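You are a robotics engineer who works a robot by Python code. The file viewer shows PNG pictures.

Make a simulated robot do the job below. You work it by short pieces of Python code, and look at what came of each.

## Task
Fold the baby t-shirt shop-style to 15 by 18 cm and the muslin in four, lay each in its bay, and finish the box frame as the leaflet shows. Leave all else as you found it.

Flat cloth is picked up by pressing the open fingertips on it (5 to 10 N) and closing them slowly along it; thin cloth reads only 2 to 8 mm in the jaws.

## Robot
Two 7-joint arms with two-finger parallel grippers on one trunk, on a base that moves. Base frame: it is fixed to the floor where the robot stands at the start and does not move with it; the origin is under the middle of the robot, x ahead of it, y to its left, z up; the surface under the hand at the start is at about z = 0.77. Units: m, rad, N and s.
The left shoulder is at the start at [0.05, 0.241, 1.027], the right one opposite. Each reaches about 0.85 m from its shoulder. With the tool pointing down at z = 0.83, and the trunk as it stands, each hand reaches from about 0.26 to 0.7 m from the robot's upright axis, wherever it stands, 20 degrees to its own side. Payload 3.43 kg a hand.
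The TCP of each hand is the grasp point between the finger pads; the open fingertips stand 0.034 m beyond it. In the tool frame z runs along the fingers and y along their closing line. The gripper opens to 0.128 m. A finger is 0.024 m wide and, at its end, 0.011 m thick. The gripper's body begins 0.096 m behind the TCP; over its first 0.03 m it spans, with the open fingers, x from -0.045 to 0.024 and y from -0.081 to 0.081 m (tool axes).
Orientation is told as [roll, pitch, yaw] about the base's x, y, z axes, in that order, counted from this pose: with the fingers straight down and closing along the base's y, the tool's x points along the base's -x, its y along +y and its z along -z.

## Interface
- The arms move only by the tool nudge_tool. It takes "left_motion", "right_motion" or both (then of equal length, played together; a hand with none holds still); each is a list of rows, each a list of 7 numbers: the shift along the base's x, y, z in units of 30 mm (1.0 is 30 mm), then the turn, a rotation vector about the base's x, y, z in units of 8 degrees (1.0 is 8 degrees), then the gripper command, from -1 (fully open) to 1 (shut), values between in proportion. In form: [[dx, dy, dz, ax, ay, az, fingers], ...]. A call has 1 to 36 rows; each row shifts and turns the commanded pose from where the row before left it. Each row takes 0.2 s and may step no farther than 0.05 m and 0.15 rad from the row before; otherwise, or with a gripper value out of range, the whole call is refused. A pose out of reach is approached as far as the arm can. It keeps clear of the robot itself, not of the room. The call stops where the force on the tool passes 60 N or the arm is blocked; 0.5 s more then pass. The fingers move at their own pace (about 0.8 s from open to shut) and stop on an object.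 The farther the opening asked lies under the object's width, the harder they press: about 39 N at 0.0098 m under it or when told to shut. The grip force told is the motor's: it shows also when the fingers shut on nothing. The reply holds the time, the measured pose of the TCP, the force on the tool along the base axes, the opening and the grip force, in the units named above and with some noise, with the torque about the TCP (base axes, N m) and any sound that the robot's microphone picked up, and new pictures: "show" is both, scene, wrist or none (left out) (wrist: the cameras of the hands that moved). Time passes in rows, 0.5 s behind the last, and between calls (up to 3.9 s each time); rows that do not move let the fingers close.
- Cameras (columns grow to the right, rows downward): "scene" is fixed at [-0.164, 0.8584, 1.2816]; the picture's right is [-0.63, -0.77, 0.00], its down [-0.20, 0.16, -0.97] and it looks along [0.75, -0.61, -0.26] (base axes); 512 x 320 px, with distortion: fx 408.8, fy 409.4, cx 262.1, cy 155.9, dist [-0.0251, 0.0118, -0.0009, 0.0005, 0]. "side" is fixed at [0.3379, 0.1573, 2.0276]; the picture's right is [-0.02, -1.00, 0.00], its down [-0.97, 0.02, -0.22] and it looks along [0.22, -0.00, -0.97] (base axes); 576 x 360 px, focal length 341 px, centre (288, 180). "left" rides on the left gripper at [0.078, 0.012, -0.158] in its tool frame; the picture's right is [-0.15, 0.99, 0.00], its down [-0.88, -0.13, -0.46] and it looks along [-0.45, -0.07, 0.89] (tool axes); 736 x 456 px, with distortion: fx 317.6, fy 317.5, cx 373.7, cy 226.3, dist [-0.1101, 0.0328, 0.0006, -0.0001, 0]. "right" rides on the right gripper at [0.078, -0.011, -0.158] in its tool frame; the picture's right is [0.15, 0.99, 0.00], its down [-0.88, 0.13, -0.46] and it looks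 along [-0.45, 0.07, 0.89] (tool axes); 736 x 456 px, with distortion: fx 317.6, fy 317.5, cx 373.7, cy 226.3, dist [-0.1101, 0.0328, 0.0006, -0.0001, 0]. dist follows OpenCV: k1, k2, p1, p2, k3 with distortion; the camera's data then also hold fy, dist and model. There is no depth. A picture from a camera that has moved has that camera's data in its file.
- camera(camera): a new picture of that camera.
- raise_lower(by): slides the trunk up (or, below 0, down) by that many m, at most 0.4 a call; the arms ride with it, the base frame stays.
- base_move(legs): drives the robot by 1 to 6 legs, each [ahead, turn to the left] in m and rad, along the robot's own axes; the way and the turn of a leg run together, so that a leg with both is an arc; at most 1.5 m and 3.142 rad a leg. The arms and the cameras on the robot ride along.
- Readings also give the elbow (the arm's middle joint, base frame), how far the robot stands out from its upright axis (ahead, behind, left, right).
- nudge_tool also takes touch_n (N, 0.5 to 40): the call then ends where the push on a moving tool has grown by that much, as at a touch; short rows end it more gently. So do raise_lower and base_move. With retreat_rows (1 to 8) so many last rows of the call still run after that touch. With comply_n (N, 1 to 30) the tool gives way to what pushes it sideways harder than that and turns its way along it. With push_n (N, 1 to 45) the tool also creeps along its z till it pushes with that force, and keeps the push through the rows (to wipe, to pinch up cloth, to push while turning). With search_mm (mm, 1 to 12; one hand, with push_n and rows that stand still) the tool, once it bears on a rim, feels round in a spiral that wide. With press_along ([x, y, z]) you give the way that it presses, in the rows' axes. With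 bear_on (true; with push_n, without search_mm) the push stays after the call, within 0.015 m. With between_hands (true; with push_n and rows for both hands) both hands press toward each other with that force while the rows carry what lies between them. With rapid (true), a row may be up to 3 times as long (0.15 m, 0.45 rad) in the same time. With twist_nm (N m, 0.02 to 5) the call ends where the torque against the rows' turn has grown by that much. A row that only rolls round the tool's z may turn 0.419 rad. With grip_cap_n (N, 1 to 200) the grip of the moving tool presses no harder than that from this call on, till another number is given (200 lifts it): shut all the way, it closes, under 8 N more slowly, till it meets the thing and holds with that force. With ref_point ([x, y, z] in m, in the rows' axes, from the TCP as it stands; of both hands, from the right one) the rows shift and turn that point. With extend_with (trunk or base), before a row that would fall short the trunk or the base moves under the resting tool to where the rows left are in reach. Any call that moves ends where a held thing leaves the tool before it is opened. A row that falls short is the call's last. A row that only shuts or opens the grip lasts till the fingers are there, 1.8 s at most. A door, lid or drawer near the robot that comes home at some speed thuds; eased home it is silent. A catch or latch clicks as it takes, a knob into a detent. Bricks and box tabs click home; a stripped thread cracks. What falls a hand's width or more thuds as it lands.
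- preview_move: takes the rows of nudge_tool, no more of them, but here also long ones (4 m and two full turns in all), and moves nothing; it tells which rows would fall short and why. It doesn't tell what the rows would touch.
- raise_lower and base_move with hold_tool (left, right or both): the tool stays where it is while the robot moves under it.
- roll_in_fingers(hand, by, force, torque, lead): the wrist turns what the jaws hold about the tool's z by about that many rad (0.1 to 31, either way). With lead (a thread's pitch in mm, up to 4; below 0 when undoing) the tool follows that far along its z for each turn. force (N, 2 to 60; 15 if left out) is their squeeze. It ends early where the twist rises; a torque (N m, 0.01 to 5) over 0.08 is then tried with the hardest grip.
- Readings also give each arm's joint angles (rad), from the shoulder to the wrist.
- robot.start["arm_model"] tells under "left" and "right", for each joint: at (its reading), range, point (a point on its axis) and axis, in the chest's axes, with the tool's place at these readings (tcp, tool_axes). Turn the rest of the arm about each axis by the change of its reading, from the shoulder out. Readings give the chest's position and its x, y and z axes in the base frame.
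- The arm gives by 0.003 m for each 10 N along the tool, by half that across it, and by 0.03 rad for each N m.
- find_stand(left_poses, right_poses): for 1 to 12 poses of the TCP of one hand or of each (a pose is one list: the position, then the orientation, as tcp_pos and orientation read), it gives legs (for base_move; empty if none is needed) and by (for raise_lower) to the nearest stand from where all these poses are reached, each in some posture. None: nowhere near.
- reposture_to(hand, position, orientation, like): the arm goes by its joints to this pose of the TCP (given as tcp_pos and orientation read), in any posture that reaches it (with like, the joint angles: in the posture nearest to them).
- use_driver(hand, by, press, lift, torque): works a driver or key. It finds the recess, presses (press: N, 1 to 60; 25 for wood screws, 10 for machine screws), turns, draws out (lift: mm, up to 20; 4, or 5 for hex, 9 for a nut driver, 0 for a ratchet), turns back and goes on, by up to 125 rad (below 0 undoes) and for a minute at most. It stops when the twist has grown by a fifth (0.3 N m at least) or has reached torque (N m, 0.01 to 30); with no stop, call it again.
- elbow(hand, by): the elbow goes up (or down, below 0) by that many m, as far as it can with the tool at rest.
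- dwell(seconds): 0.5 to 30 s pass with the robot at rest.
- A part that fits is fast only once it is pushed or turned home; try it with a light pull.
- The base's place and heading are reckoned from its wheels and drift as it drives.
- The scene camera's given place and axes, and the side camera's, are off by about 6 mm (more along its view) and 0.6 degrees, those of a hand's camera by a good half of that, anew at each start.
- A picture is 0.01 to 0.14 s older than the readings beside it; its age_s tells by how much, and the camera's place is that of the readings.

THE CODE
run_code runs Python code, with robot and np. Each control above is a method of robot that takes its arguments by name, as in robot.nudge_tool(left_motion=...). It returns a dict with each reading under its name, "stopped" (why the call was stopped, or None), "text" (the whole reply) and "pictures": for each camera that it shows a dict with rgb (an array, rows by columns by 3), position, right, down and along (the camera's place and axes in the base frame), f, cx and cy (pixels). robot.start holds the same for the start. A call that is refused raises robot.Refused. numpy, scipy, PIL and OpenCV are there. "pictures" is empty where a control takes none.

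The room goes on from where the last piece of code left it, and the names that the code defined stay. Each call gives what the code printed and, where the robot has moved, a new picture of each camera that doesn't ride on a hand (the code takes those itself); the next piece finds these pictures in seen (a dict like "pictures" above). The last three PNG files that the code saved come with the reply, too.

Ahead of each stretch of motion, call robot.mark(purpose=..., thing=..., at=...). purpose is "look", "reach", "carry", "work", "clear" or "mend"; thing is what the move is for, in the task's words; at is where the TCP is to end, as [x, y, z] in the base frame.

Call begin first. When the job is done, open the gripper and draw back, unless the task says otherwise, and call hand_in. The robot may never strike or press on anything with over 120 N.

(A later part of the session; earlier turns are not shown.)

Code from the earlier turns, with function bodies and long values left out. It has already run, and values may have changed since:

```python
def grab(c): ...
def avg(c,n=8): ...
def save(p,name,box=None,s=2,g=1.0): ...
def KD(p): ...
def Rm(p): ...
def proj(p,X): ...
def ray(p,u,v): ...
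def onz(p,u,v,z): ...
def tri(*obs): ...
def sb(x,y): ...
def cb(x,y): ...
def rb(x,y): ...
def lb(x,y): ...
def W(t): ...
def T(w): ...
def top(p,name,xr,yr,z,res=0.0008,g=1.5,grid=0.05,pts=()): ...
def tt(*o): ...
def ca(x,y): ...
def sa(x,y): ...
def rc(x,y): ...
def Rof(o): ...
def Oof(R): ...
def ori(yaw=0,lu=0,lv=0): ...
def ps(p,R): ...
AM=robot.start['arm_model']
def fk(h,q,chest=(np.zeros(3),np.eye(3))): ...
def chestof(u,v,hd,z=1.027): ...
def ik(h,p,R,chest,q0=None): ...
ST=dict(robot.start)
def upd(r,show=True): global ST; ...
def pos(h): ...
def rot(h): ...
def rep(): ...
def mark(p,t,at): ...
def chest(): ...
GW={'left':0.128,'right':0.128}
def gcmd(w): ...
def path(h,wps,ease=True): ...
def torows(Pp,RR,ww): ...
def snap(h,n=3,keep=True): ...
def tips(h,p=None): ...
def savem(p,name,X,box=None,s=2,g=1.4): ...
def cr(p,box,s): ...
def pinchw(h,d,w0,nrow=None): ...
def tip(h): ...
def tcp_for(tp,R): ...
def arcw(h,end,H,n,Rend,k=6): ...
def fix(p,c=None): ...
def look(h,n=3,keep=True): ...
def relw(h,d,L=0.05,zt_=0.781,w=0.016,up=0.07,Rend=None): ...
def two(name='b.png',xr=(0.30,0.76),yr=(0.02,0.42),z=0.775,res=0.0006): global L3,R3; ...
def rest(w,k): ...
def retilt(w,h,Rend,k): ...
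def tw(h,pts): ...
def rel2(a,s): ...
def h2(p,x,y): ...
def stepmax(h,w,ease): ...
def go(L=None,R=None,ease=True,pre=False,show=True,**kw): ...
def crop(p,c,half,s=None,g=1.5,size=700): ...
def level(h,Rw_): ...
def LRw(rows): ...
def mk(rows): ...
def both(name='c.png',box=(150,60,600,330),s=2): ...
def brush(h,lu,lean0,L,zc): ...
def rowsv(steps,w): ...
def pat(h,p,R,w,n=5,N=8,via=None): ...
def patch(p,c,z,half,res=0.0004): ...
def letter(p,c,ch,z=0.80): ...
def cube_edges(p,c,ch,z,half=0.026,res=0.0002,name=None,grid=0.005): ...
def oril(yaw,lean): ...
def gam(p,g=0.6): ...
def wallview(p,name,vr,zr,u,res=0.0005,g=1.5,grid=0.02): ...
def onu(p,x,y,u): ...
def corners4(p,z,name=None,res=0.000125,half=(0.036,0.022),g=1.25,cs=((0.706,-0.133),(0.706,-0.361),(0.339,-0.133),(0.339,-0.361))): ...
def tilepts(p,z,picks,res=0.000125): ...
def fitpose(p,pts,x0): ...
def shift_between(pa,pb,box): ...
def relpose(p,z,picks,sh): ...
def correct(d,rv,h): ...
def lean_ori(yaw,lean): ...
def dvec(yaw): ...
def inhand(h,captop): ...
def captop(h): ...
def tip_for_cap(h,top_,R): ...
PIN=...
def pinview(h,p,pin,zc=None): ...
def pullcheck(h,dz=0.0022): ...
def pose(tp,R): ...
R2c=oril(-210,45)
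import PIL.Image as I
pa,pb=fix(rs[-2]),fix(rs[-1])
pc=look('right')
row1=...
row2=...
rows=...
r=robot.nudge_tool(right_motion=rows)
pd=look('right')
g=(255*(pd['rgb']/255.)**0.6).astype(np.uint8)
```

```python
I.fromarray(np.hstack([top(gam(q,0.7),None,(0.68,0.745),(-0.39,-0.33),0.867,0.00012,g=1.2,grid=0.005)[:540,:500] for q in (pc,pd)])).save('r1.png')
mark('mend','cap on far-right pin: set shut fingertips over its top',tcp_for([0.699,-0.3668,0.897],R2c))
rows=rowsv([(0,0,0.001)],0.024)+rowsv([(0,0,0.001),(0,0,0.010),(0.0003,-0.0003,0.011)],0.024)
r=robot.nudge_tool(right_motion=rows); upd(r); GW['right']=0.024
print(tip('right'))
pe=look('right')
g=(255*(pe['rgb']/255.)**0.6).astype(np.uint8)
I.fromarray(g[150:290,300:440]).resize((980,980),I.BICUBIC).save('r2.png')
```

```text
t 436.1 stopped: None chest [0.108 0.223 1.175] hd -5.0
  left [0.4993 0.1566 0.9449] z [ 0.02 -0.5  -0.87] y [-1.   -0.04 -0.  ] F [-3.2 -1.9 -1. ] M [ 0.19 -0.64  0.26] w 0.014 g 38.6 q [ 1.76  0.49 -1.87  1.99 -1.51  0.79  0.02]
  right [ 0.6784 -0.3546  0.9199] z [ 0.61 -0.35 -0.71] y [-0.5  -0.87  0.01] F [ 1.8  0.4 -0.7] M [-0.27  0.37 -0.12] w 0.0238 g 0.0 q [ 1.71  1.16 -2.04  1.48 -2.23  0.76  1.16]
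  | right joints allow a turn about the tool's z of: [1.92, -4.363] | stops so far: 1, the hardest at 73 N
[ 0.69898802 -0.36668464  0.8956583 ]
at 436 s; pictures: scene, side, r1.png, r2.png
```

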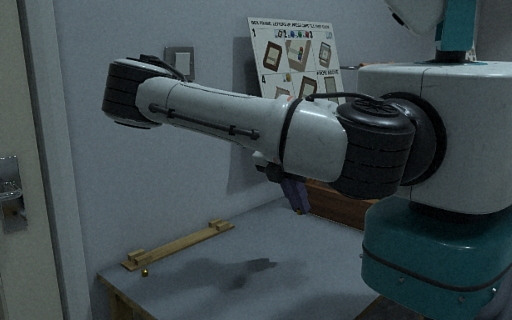

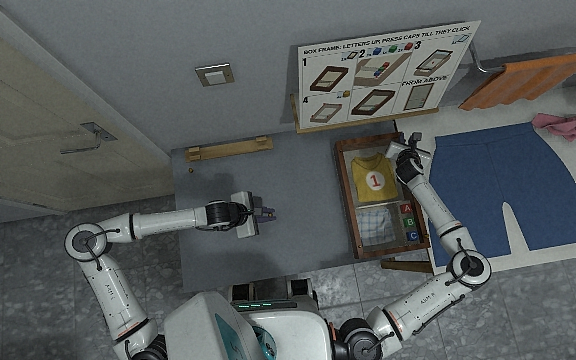

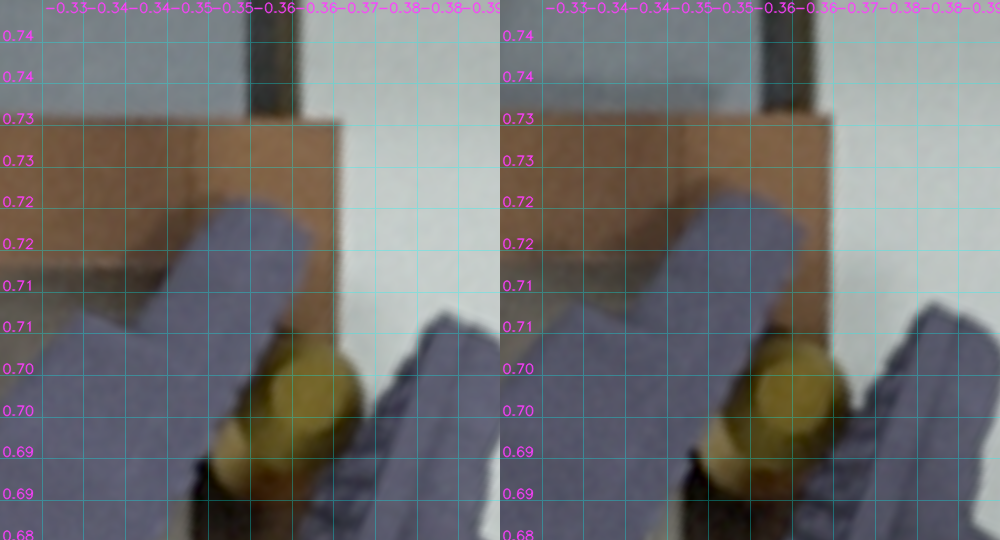

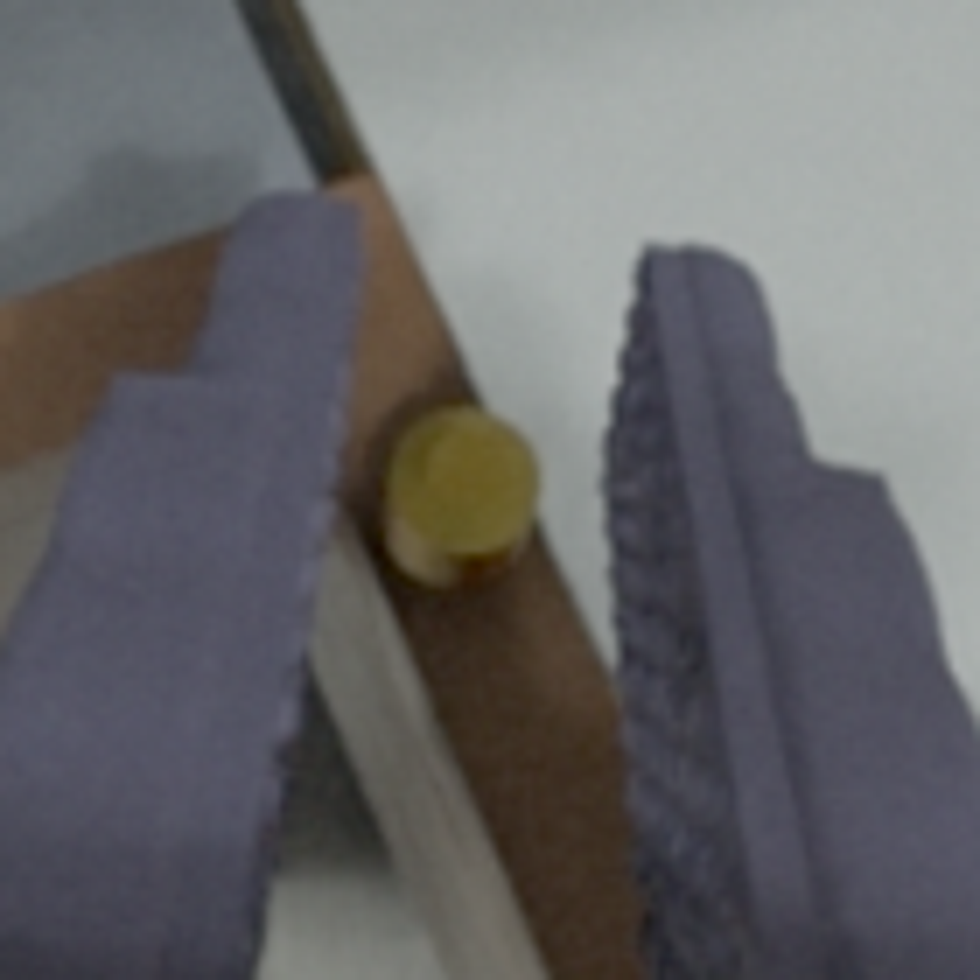

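```python
ims=[top(gam(pe,0.7),None,(0.675,0.715),(-0.3825,-0.3425),z,0.00008,g=1.2,grid=0.005,pts=[(0.6916,-0.3625)])[:500,:500] for z in (0.882,0.867)]
ims2=[top(gam(pe,0.7),None,(0.70,0.74),(-0.3825,-0.3425),0.867,0.00008,g=1.2,grid=0.005)[:500,:500], top(gam(pd,0.7),None,(0.675,0.715),(-0.3825,-0.3425),0.882,0.00008,g=1.2,grid=0.005,pts=[(0.6916,-0.3625)])[:500,:500]]
I.fromarray(np.vstack([np.hstack(ims),np.hstack(ims2)])).save('r1.png')
print(T(pe['position']))
```

```text
[ 0.63544611 -0.31736416  1.08631733]
at 436 s; pictures: r1.png
```

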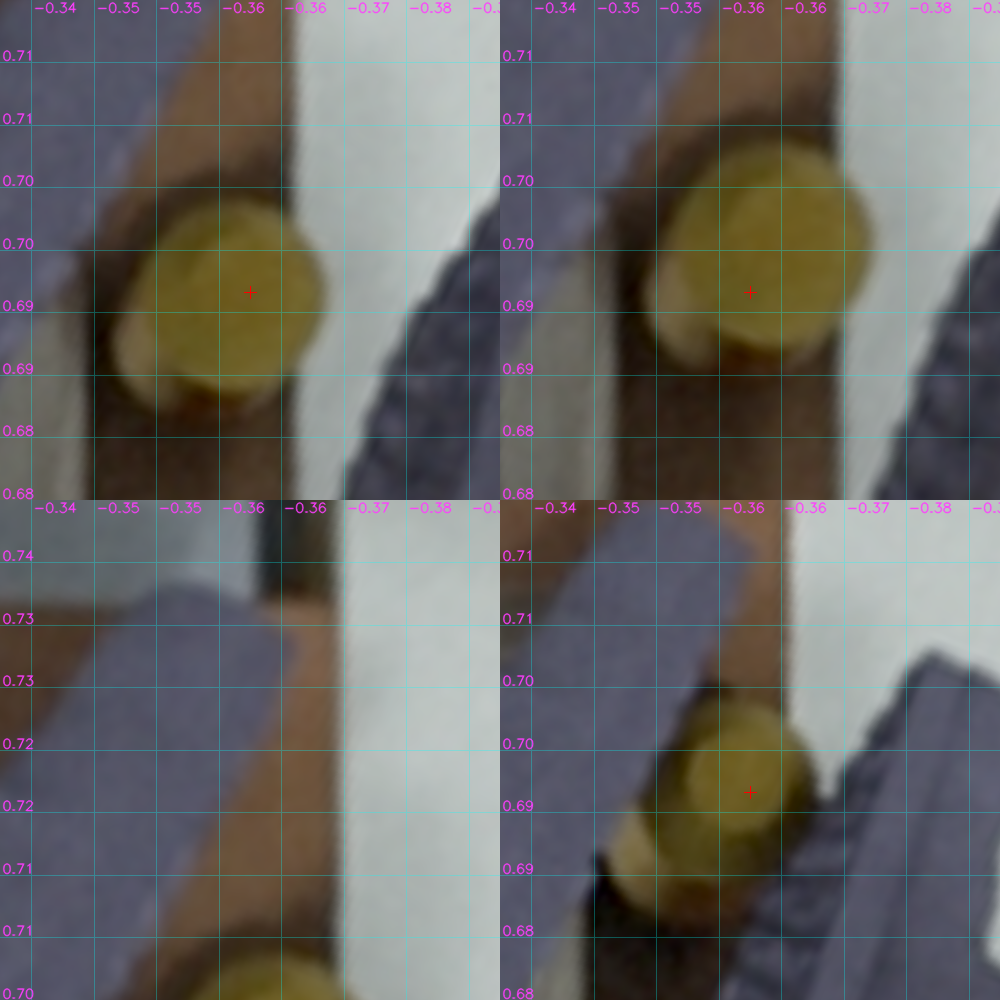

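```python
mark('work','press cap home on far-right pin with the fingertips',pos('right')-[0,0,0.005])
rows=rowsv([(-0.0006,0.0015,0)],0.0)+rowsv([(0,0,0)]*3,0.0)+rowsv([(-0.0003,-0.0001,0)]*7+[(0,0,0)]*2,0.0)
r=robot.nudge_tool(right_motion=rows,push_n=42,press_along=[0,0,-1]); upd(r); GW['right']=0.0
print(tip('right'))
pf=look('right')
g=(255*(pf['rgb']/255.)**0.6).astype(np.uint8)
I.fromarray(g[150:290,300:440]).resize((980,980),I.BICUBIC).save('r2.png')
```

```text
t 438.8 stopped: None chest [0.104 0.227 1.176] hd -5.0
  left [0.4966 0.1594 0.9461] z [ 0.03 -0.5  -0.86] y [-1.   -0.04 -0.01] F [-2.4 -0.5 -0.6] M [ 0.02 -0.58  0.16] w 0.014 g 38.3 q [ 1.76  0.49 -1.87  1.99 -1.51  0.79  0.02]
  right [ 0.6823 -0.3494  0.9134] z [ 0.65 -0.37 -0.66] y [-0.49 -0.87  0.  ] F [ 1.6  1.1 41.4] M [-0.79 -0.22 -0.01] w 0.0 g 30.3 q [ 1.64  1.15 -2.02  1.48 -2.39  0.71  1.29]
  | right joints allow a turn about the tool's z of: [1.92, -4.538] | heard: snap | stops so far: 1, the hardest at 73 N
[ 0.70445302 -0.36191737  0.89085862]
at 439 s; pictures: scene, side, r2.png
```

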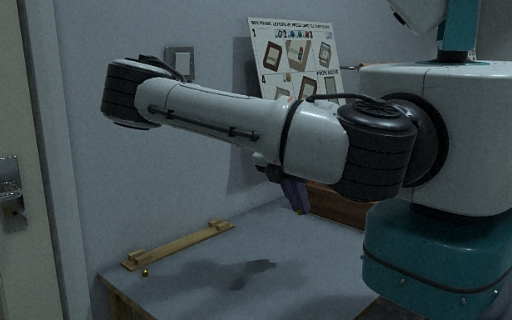

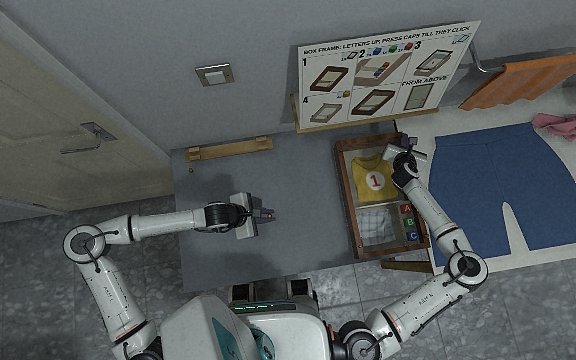

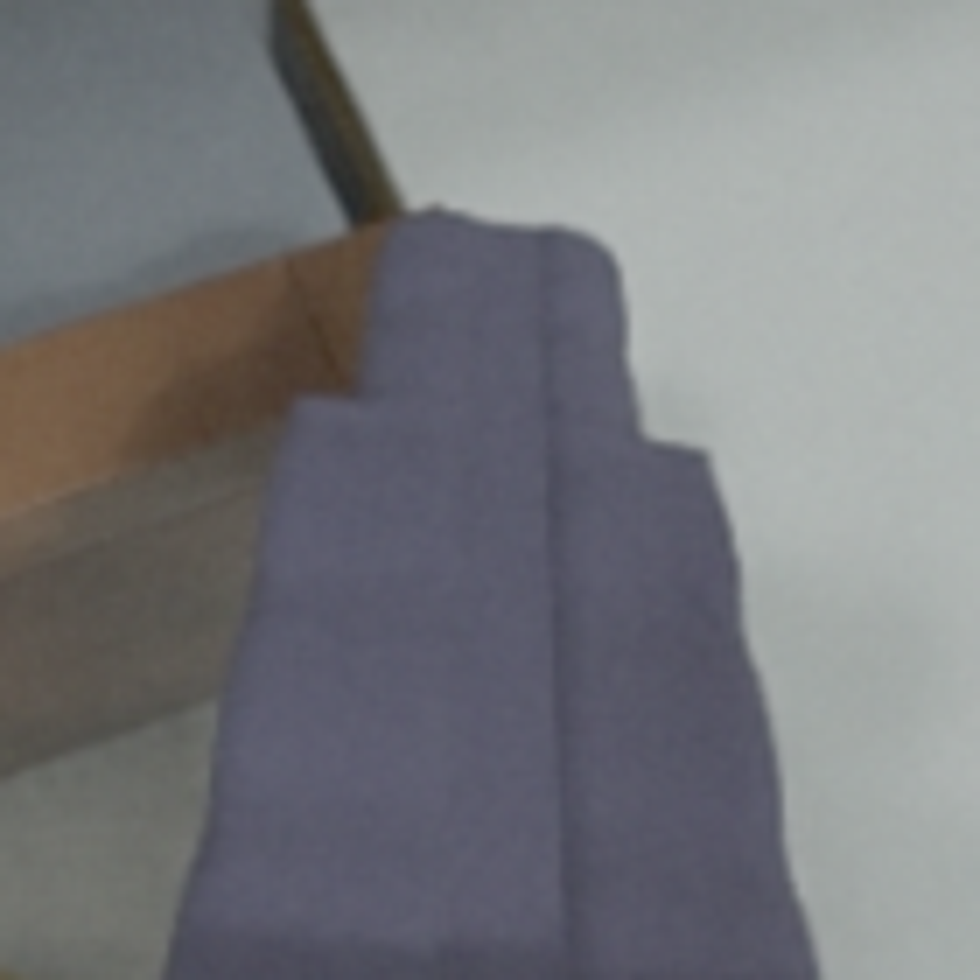

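```python
mark('work','check far-right cap with a light pull',tcp_for([0.6968,-0.364,0.881],R2c))
rows=rowsv([(0,0,0.011),(0,0,0.012),(0,0.001,0.008)],0.0)+rowsv([(0,0.001,0.002)],0.026)
r=robot.nudge_tool(right_motion=rows); upd(r); GW['right']=0.026
print(tip('right'))
pe=look('right')
ims=[top(gam(pe,0.7),None,(0.675,0.715),(-0.3825,-0.3425),z,0.00008,g=1.2,grid=0.005,pts=[(0.692,-0.361)])[:500,:500] for z in (0.882,)]
ims.append(top(gam(pe,0.7),None,(0.70,0.74),(-0.3825,-0.3425),0.867,0.00008,g=1.2,grid=0.005)[:500,:500])
I.fromarray(np.hstack(ims)).save('r1.png')
```

```text
t 440.2 stopped: None chest [0.108 0.223 1.175] hd -5.0
  left [0.4993 0.1567 0.9453] z [ 0.02 -0.5  -0.87] y [-1.   -0.04 -0.  ] F [-3.6 -0.4 -0.3] M [-0.01 -0.57  0.11] w 0.014 g 38.6 q [ 1.76  0.49 -1.87  1.99 -1.51  0.79  0.02]
  right [ 0.6752 -0.3517  0.9146] z [ 0.61 -0.35 -0.71] y [-0.5  -0.87  0.  ] F [ 1.2  0.8 -1.2] M [-0.41  0.18 -0.16] w 0.0259 g 0.0 q [ 1.67  1.17 -2.01  1.5  -2.27  0.76  1.19]
  | right joints allow a turn about the tool's z of: [1.92, -4.363] | stops so far: 1, the hardest at 73 N
[ 0.69602505 -0.36366339  0.89054885]
at 440 s; pictures: scene, side, r1.png
```

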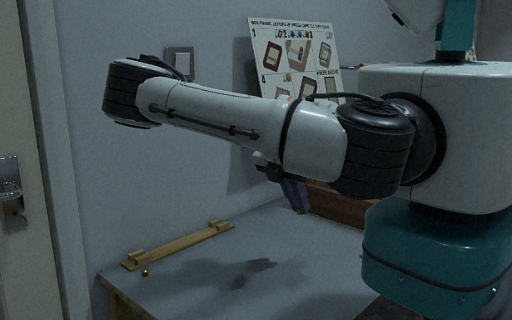

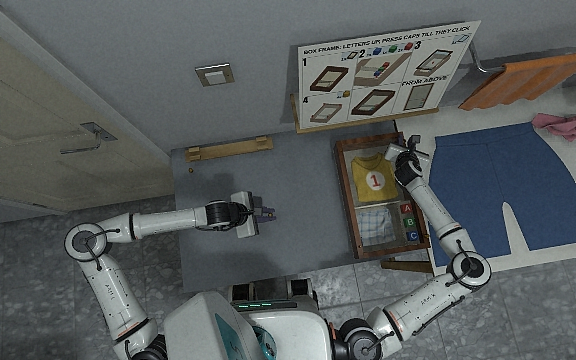

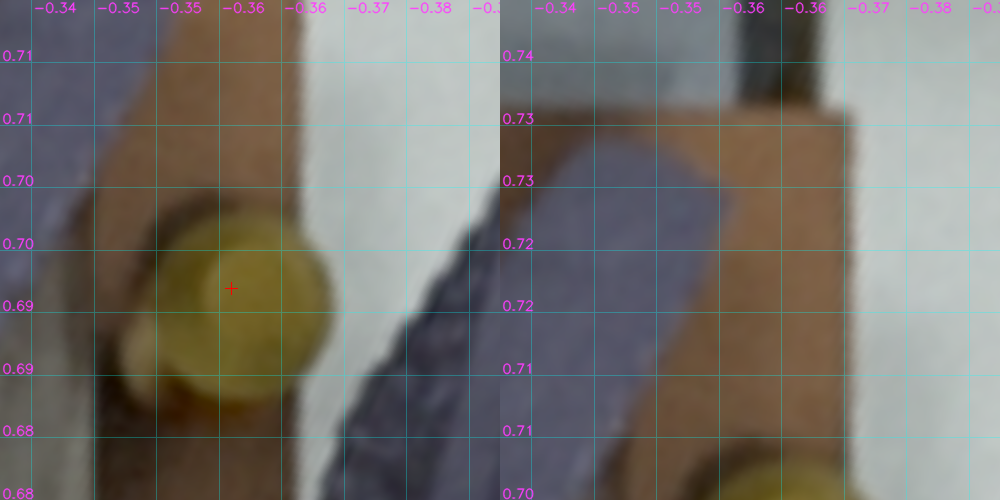

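```python
rows=rowsv([(-0.0003,-0.0005,-0.006),(-0.0002,-0.0004,-0.0045)],0.022)+rowsv([(0,0,0)],0.0)
r=robot.nudge_tool(right_motion=rows); upd(r); GW['right']=0.0
print(tip('right'))
pullcheck('right',0.004)
```

```text
t 441.6 stopped: None chest [0.108 0.223 1.175] hd -5.0
  left [0.4992 0.1565 0.9448] z [ 0.02 -0.5  -0.87] y [-1.   -0.04 -0.  ] F [-3.6 -0.4 -0.3] M [-0.04 -0.57  0.12] w 0.014 g 39.0 q [ 1.76  0.49 -1.87  1.99 -1.51  0.79  0.02]
  right [ 0.6746 -0.3534  0.904 ] z [ 0.61 -0.36 -0.71] y [-0.5  -0.87  0.  ] F [ 0.7 -0.5 -0.3] M [-0.46  0.35 -0.22] w 0.0137 g 39.0 q [ 1.64  1.16 -2.01  1.48 -2.3   0.74  1.21]
  | right joints allow a turn about the tool's z of: [1.92, -4.363] | stops so far: 1, the hardest at 73 N
[ 0.69531846 -0.36547517  0.8799491 ]
pull: rose mm 0.03 force [ 0.7 -0.5 -0.3] -> [ 2.7 -2.  -4.5] w 0.0137 []
at 443 s; pictures: scene, side
```

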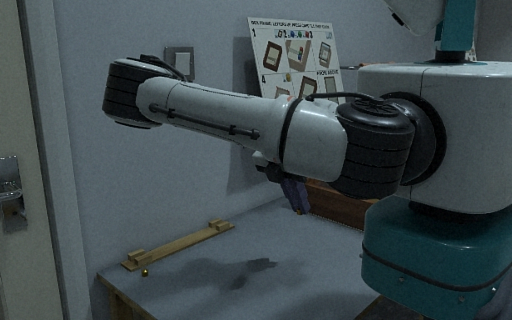

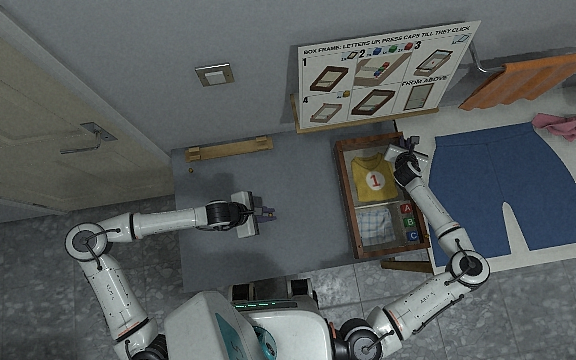

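```python
Rp=oril(-200,35)
Rw=tw('right',[(2,tip('right')+[0,0,0.002],R2c,0.026),(4,[0.685,-0.36,0.912],R2c,0.03),(9,[0.56,-0.39,0.97],oril(-205,40),0.08),(14,[0.45,-0.43,1.0],Rp,0.128)])
go(R=Rw,pre=True)
print(ST['robot x, y, heading'],ST['stands out'])
```

```text
preview (14 rows): every row is in reach
[0.0773, 0.2374, 0.057] [0.65, 0.28, 0.43, 0.58]
at 443 s; pictures: scene, side
```

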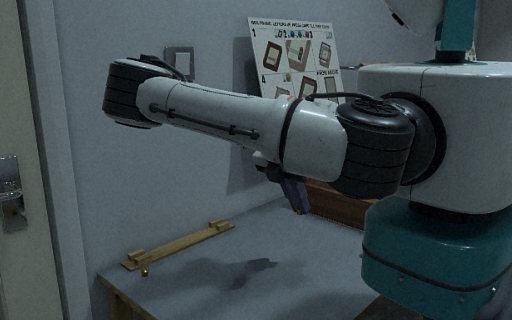

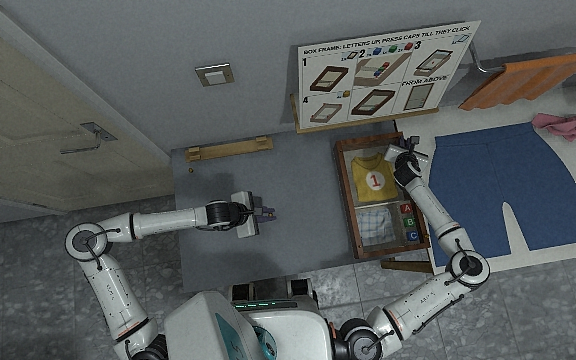

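```python
mark('clear','far-right cap: let go and draw back',Rw[-1][1])
r=robot.nudge_tool(right_motion=rowsv([(0,0,-0.002)],0.024)); upd(r,False); GW['right']=0.024
Rw=tw('right',[(3,[0.685,-0.36,0.912],R2c,0.03),(8,[0.56,-0.39,0.97],oril(-205,40),0.08),(13,[0.45,-0.43,1.0],Rp,0.128)])
go(R=Rw)
print(np.round(AM['left']['range'],2))
q0=np.array(ST['left_joint angles'])
for hd in (-14,-17,-20,-23):
    for yaw in (80,92,105):
        R=oril(yaw,30); q,e,a,el=ik('left',tcp_for([0.354,-0.139,0.876],R),R,chestof(0.1,0.223,hd,1.175),q0)
        print(hd,yaw,q.round(2),round(e,4),round(a,3),el.round(2))
```

```text
t 446.4 stopped: None chest [0.108 0.223 1.176] hd -5.0
  left [0.4993 0.1567 0.9445] z [ 0.02 -0.5  -0.87] y [-1.   -0.04 -0.  ] F [-1.9  0.1  0.6] M [ 0.09 -0.36 -0.02] w 0.014 g 38.1 q [ 1.76  0.49 -1.87  1.99 -1.51  0.79  0.02]
  right [ 0.4313 -0.4231  1.028 ] z [ 0.54 -0.2  -0.82] y [-0.34 -0.94  0.  ] F [ 1.6  1.2 -0.1] M [-0.25  0.34 -0.13] w 0.1274 g 0.0 q [ 2.01  1.96 -1.71  1.87 -1.75  1.27  0.17]
  | right joints allow a turn about the tool's z of: [2.793, -3.142] | stops so far: 1, the hardest at 73 N
[[-1.15  2.97]
 [-0.4   2.57]
 [-2.57  2.57]
 [ 0.03  2.51]
 [-2.86  2.86]
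 [-2.01  2.01]
 [-3.    3.  ]]
-14 80 [ 1.65 -0.29 -1.85  1.43 -1.59  0.78  0.27] 0.0 0.0 [0.46 0.27 1.19]
-14 92 [ 1.66 -0.32 -1.85  1.49 -1.78  0.83  0.66] 0.0 0.0 [0.46 0.26 1.19]
-14 105 [ 1.65 -0.37 -1.83  1.51 -1.93  0.96  0.99] 0.0 0.0 [0.45 0.25 1.19]
-17 80 [ 1.65 -0.23 -1.85  1.48 -1.63  0.77  0.33] 0.0 0.0 [0.48 0.27 1.19]
-17 92 [ 1.65 -0.26 -1.84  1.54 -1.82  0.85  0.71] 0.0 0.0 [0.47 0.26 1.19]
-17 105 [ 1.64 -0.32 -1.83  1.55 -1.96  0.98  1.04] 0.0 0.0 [0.46 0.24 1.19]
-20 80 [ 1.66 -0.18 -1.86  1.53 -1.67  0.78  0.39] 0.0 0.0 [0.49 0.26 1.2 ]
-20 92 [ 1.65 -0.21 -1.84  1.58 -1.86  0.87  0.76] 0.0 0.0 [0.48 0.25 1.19]
-20 105 [ 1.63 -0.26 -1.82  1.6  -1.99  1.01  1.08] 0.0 0.0 [0.47 0.24 1.19]
-23 80 [ 1.66 -0.12 -1.86  1.58 -1.71  0.78  0.46] 0.0 0.0 [0.5  0.25 1.2 ]
-23 92 [ 1.64 -0.15 -1.84  1.63 -1.9   0.89  0.81] 0.0 0.0 [0.49 0.25 1.19]
-23 105 [ 1.62 -0.21 -1.82  1.64 -2.02  1.03  1.12] 0.0 0.0 [0.48 0.23 1.19]
at 446 s; pictures: scene, side
```

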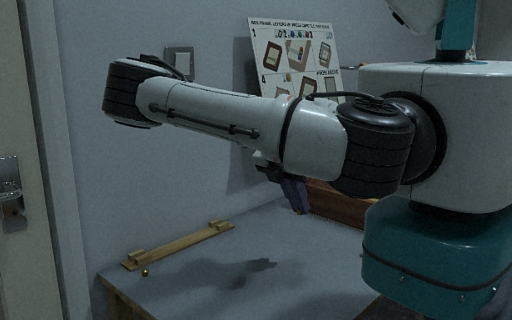

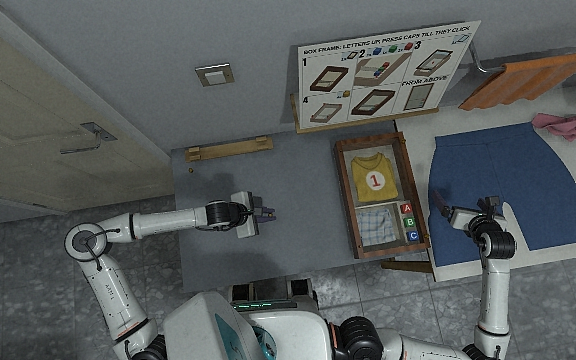

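```python
mark('carry','cap to the near-left pin of the box frame',tcp_for([0.354,-0.139,0.90],oril(85,30)))
r=robot.base_move(legs=[[-0.012,-0.265]]); upd(r)
print(tip('left'), captop('left'))
p=look('left')
I.fromarray((255*(p['rgb']/255.)**0.7).astype(np.uint8)).resize((1472,912),I.LANCZOS).save('l1.png')
```

```text
t 447.9 stopped: None chest [0.096 0.226 1.176] hd -20.0
  left [0.4565 0.0593 0.9445] z [-0.11 -0.49 -0.87] y [-0.97  0.22 -0.  ] F [-1.8 -1.5 -1.1] M [ 0.04 -0.4   0.09] w 0.014 g 38.8 q [ 1.76  0.49 -1.87  1.99 -1.51  0.79  0.02]
  right [ 0.2389 -0.4827  1.0279] z [ 0.47 -0.33 -0.82] y [-0.58 -0.82  0.  ] F [ 1.   0.2 -0.2] M [-0.11  0.2   0.06] w 0.1274 g 0.0 q [ 2.    1.96 -1.7   1.87 -1.75  1.27  0.17]
  | stops so far: 1, the hardest at 73 N
[0.45283109 0.0426843  0.91507912] [0.45553196 0.04973278 0.92143594]
at 448 s; pictures: scene, side, l1.png
```

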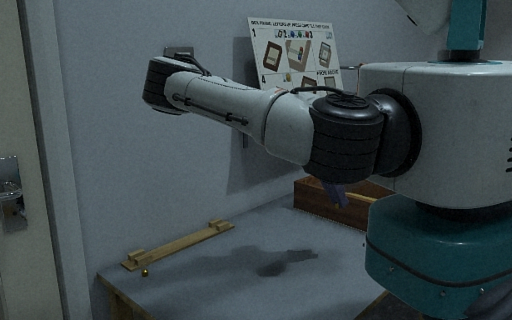

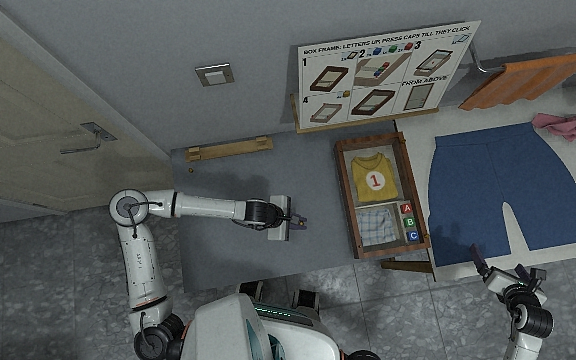

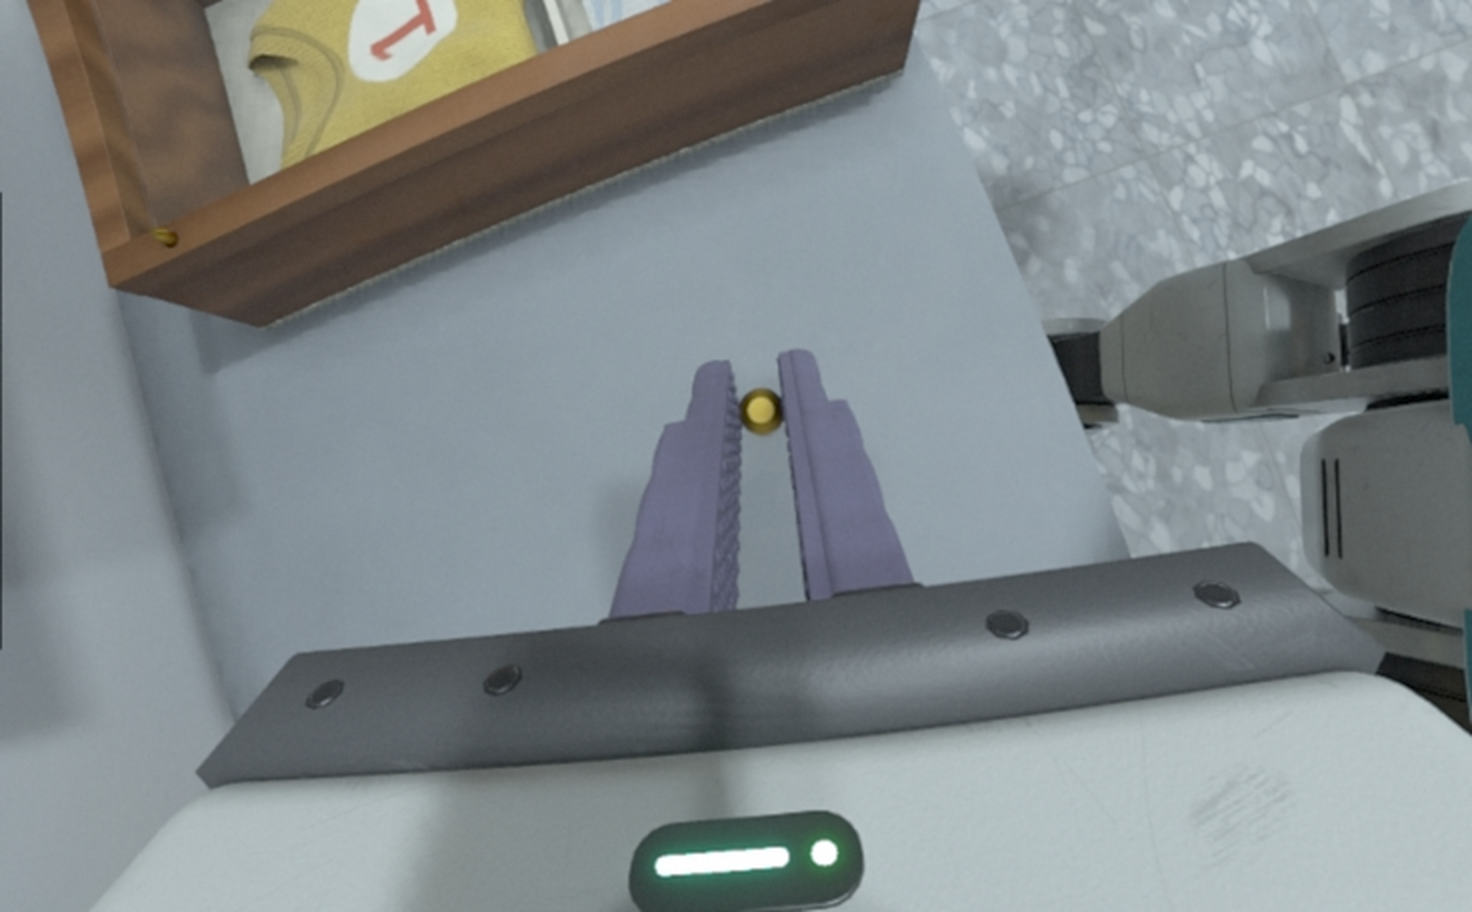

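```python
RN=oril(84,30)
t1=tip_for_cap('left',[0.354+0.002,-0.135+0.017,0.899],RN)
Lw=tw('left',[(4,[0.40,-0.05,0.912],oril(81,30),0.0),(9,t1,RN,0.0)])
t=go(L=Lw,pre=True)
if 'every row' in t:
    go(L=Lw)
    print(tip('left'),captop('left'))
    p=look('left'); PN1=p
    I.fromarray((255*(p['rgb']/255.)**0.7).astype(np.uint8)).resize((1472,912),I.LANCZOS).save('l1.png')
    I.fromarray(pinview('left',p,PIN['NL'])).save('l2.png')
```

```text
preview (9 rows): every row is in reach
t 450.1 stopped: None chest [0.096 0.226 1.176] hd -20.0
  left [ 0.3556 -0.1087  0.9223] z [-0.05 -0.5  -0.87] y [-1.   0.1  0. ] F [-0.3 -0.1 -0.3] M [ 0.1  -0.1   0.11] w 0.014 g 38.2 q [ 1.7  -0.14 -1.84  1.61 -1.71  0.8   0.54]
  right [ 0.2387 -0.4828  1.0279] z [ 0.47 -0.33 -0.82] y [-0.58 -0.82  0.  ] F [1.3 0.1 0.1] M [-0.08  0.25  0.06] w 0.1274 g 0.1 q [ 2.    1.96 -1.7   1.87 -1.75  1.27  0.17]
  | left joints allow a turn about the tool's z of: [3.491, -2.793] | stops so far: 1, the hardest at 73 N
[ 0.35384281 -0.12559405  0.89286219] [ 0.35568524 -0.1182749   0.89921989]
at 450 s; pictures: scene, side, l1.png, l2.png
```

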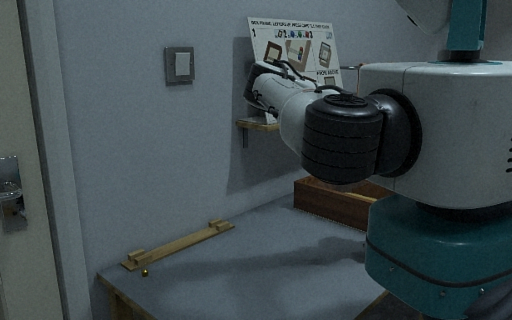

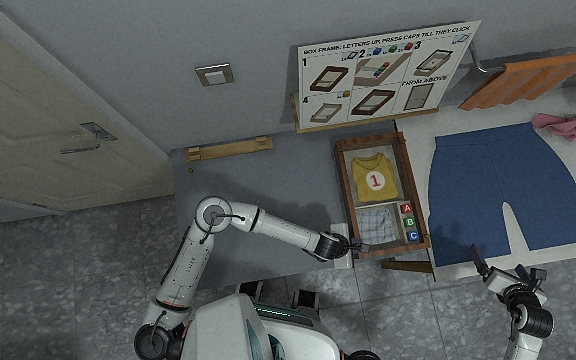

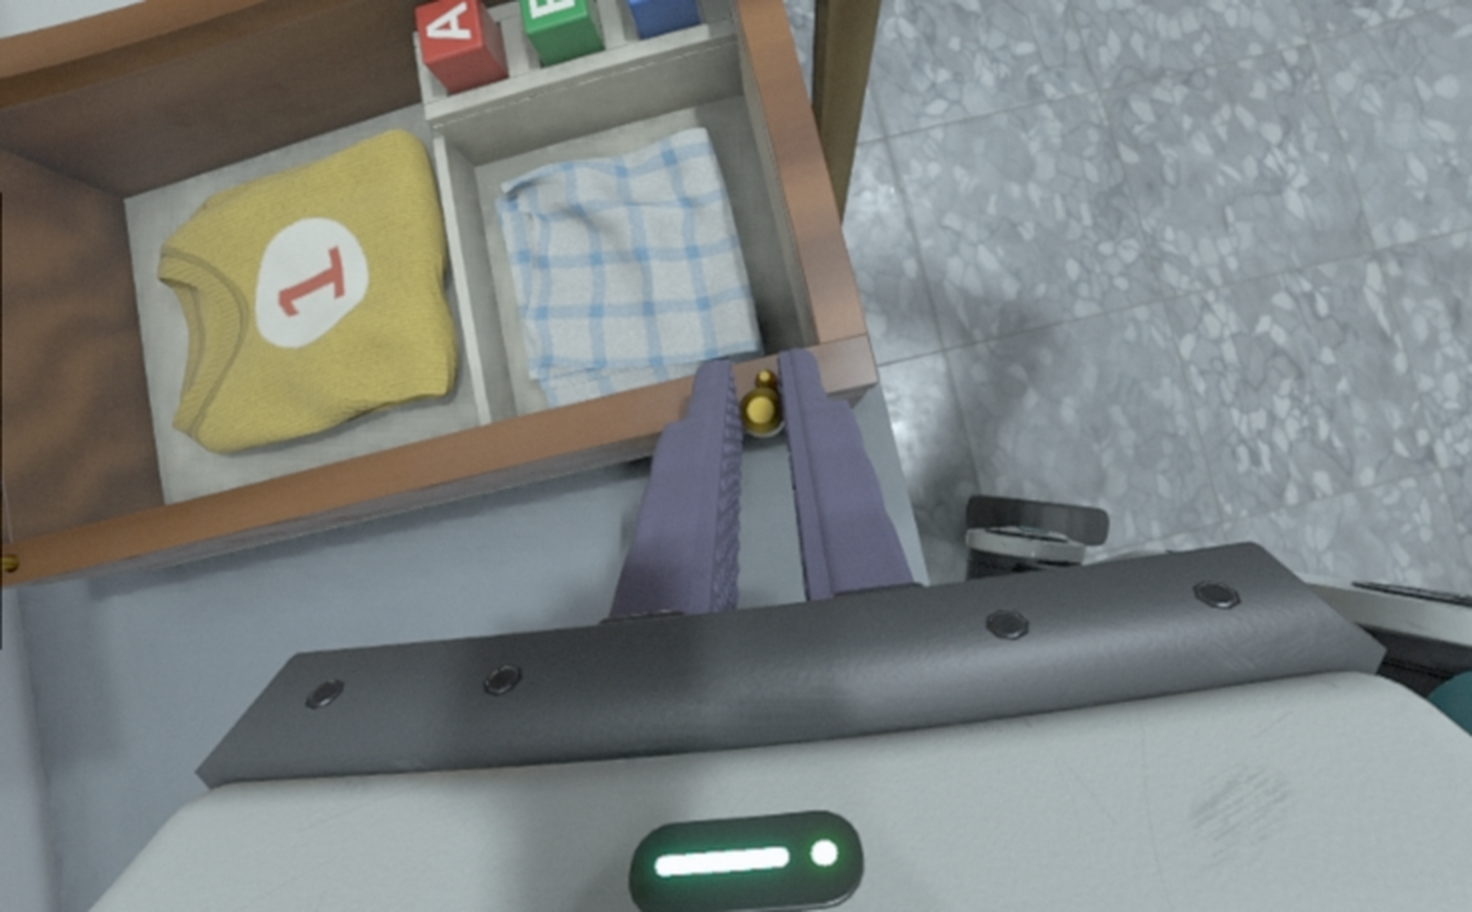

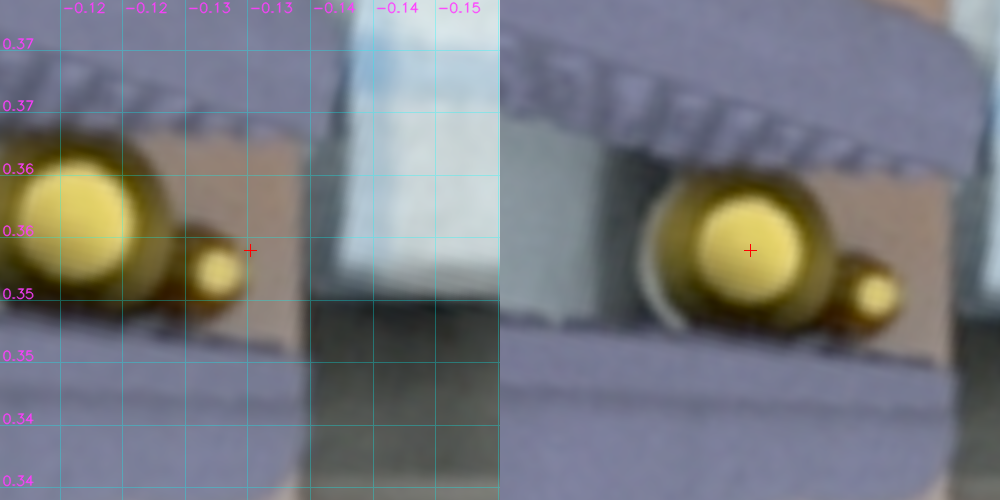

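```python
PIN['NL']=np.array([0.35224,-0.1325,0.875])
d=np.array([*PIN['NL'][:2],0.8930])-captop('left')
mark('carry','cap onto the near-left pin',tcp_for(tip_for_cap('left',[*PIN['NL'][:2],0.884],RN),RN))
r=robot.nudge_tool(left_motion=rowsv([d*[0.6,0.6,0.3],d*[0.4,0.4,0.7]],0.0)); upd(r,False)
print(captop('left'), T(ST['left_contact_force']).round(1))
e=PIN['NL']-captop('left'); e[2]=0; print('err',e*1000)
if np.linalg.norm(e)<0.0012:
    r=robot.nudge_tool(left_motion=rowsv([e+[0,0,-0.001]]+[(0,0,-0.003)]*4,0.0),touch_n=7); upd(r)
    print(tip('left'),captop('left'))
p=look('left'); I.fromarray(pinview('left',p,PIN['NL'])).save('l2.png')
```

```text
[ 0.35168044 -0.13174067  0.89271989] [-1.5 -0.9 -1.9]
err [ 0.5595563  -0.75932887  0.        ]
t 452.8 stopped: stopped in row 5 (left hand): the force on the tool changed by as much as was asked; the commanded pose now lies on the row's line, as far along as the tool got chest [0.096 0.226 1.176] hd -20.0
  left [ 0.3523 -0.1234  0.9065] z [-0.05 -0.5  -0.87] y [-0.99  0.1   0.  ] F [-2.  -0.4 -0.9] M [-0.01 -0.39  0.32] w 0.014 g 38.7 q [ 1.66 -0.2  -1.86  1.53 -1.72  0.79  0.52]
  right [ 0.2384 -0.4829  1.0279] z [ 0.47 -0.33 -0.82] y [-0.58 -0.82  0.  ] F [1.1 0.2 0.5] M [-0.01  0.29 -0.01] w 0.1274 g 0.0 q [ 2.    1.96 -1.7   1.87 -1.75  1.27  0.17]
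  | left joints allow a turn about the tool's z of: [3.491, -2.793] | stops so far: 1, the hardest at 73 N | stopped in row 5 (left hand): the force on the tool changed by as much as was asked; the commanded pose now lies on the row's line, as far along as the tool got
[ 0.35050942 -0.1403659   0.87706202] [ 0.35234821 -0.13304751  0.88342164]
at 453 s; pictures: scene, side, l2.png
```

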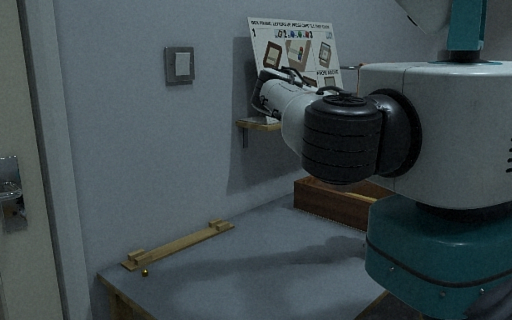

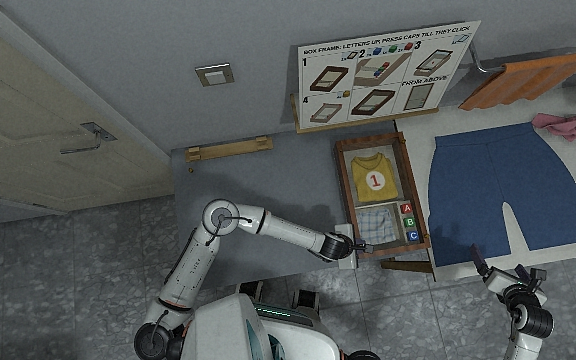

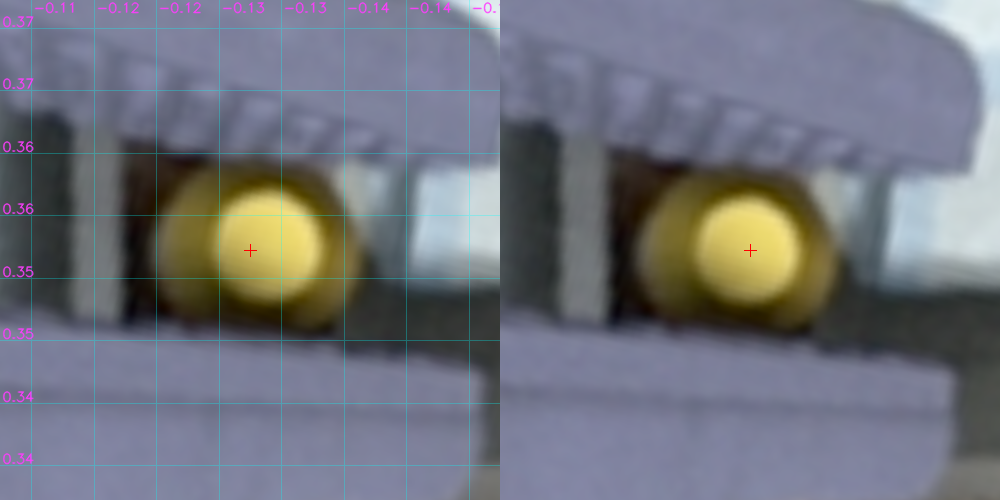

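```python
mark('work','press cap home on near-left pin of the box frame',pos('left')-[0,0,0.002])
z_before=tip('left').copy()
r=robot.nudge_tool(left_motion=[[0,0,0,0,0,0,1.0]]*8,push_n=33,press_along=[0,0,-1]); upd(r)
print(tip('left'), captop('left'))
p=look('left'); I.fromarray(pinview('left',p,PIN['NL'])).save('l2.png')
```

```text
t 454.6 stopped: None chest [0.095 0.228 1.176] hd -20.0
  left [ 0.3525 -0.1229  0.9022] z [-0.05 -0.52 -0.85] y [-0.99  0.1   0.  ] F [-0.7  7.8 32.8] M [-0.39 -0.12  0.19] w 0.014 g 38.2 q [ 1.65 -0.19 -1.87  1.54 -1.76  0.76  0.53]
  right [ 0.2374 -0.481   1.0294] z [ 0.47 -0.33 -0.82] y [-0.58 -0.82  0.  ] F [1.3 0.1 0.2] M [-0.04  0.3  -0.06] w 0.1274 g 0.1 q [ 2.    1.96 -1.7   1.87 -1.75  1.27  0.17]
  | left joints allow a turn about the tool's z of: [3.491, -2.793] | heard: snap | stops so far: 1, the hardest at 73 N
[ 0.35059585 -0.14042321  0.87314337] [ 0.35246329 -0.13297113  0.87933723]
at 455 s; pictures: scene, side, l2.png
```

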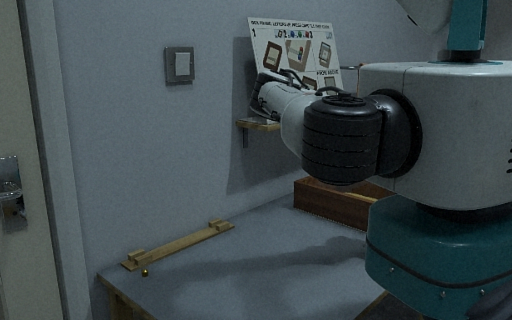

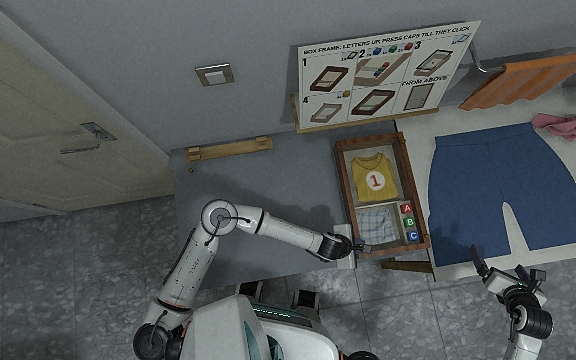

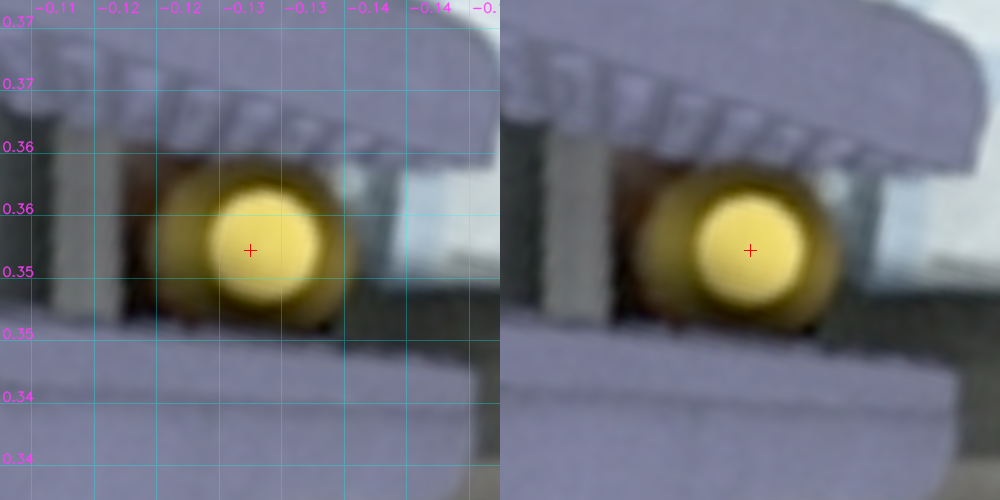

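```python
def unload_pull(h,first=0.009,target=-5.0):
    f0=T(ST[h+'_contact_force'])[2]; z0=tip(h)[2]
    r=robot.nudge_tool(**{h+'_motion':rowsv([(0,0,first/2)]*2,0.0)}); upd(r,False)
    f1=T(ST[h+'_contact_force'])[2]; k=(f0-f1)/first
    dz=float(np.clip((f1-target)/max(k,1000),0,0.016))
    print('f',round(f0,1),round(f1,1),'k N/mm',round(k/1000,2),'next mm',round(dz*1000,1))
    r=robot.nudge_tool(**{h+'_motion':rowsv([(0,0,dz/2)]*2+[(0,0,0)]*2,0.0)}); upd(r)
    print('rose mm',round((tip(h)[2]-z0)*1000,2))
mark('work','check near-left cap with a light pull',pos('left'))
unload_pull('left',0.008,-5.5)
print(tip('left'))
```

```text
f 32.8 18.0 k N/mm 1.85 next mm 12.7
t 456.2 stopped: None chest [0.096 0.225 1.176] hd -20.0
  left [ 0.3525 -0.1235  0.9025] z [-0.05 -0.5  -0.87] y [-0.99  0.1   0.  ] F [-2.2 -1.4 -6.8] M [ 0.19 -0.38  0.23] w 0.014 g 38.1 q [ 1.66 -0.2  -1.86  1.53 -1.73  0.79  0.52]
  right [ 0.2388 -0.4832  1.0282] z [ 0.47 -0.33 -0.82] y [-0.57 -0.82  0.  ] F [1.6 1.1 0.6] M [-0.11  0.38 -0.13] w 0.1274 g 0.1 q [ 2.    1.96 -1.7   1.87 -1.75  1.27  0.17]
  | left joints allow a turn about the tool's z of: [3.491, -2.793] | stops so far: 1, the hardest at 73 N
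rose mm -0.08
[ 0.35065657 -0.14038942  0.87306202]
at 456 s; pictures: scene, side
```

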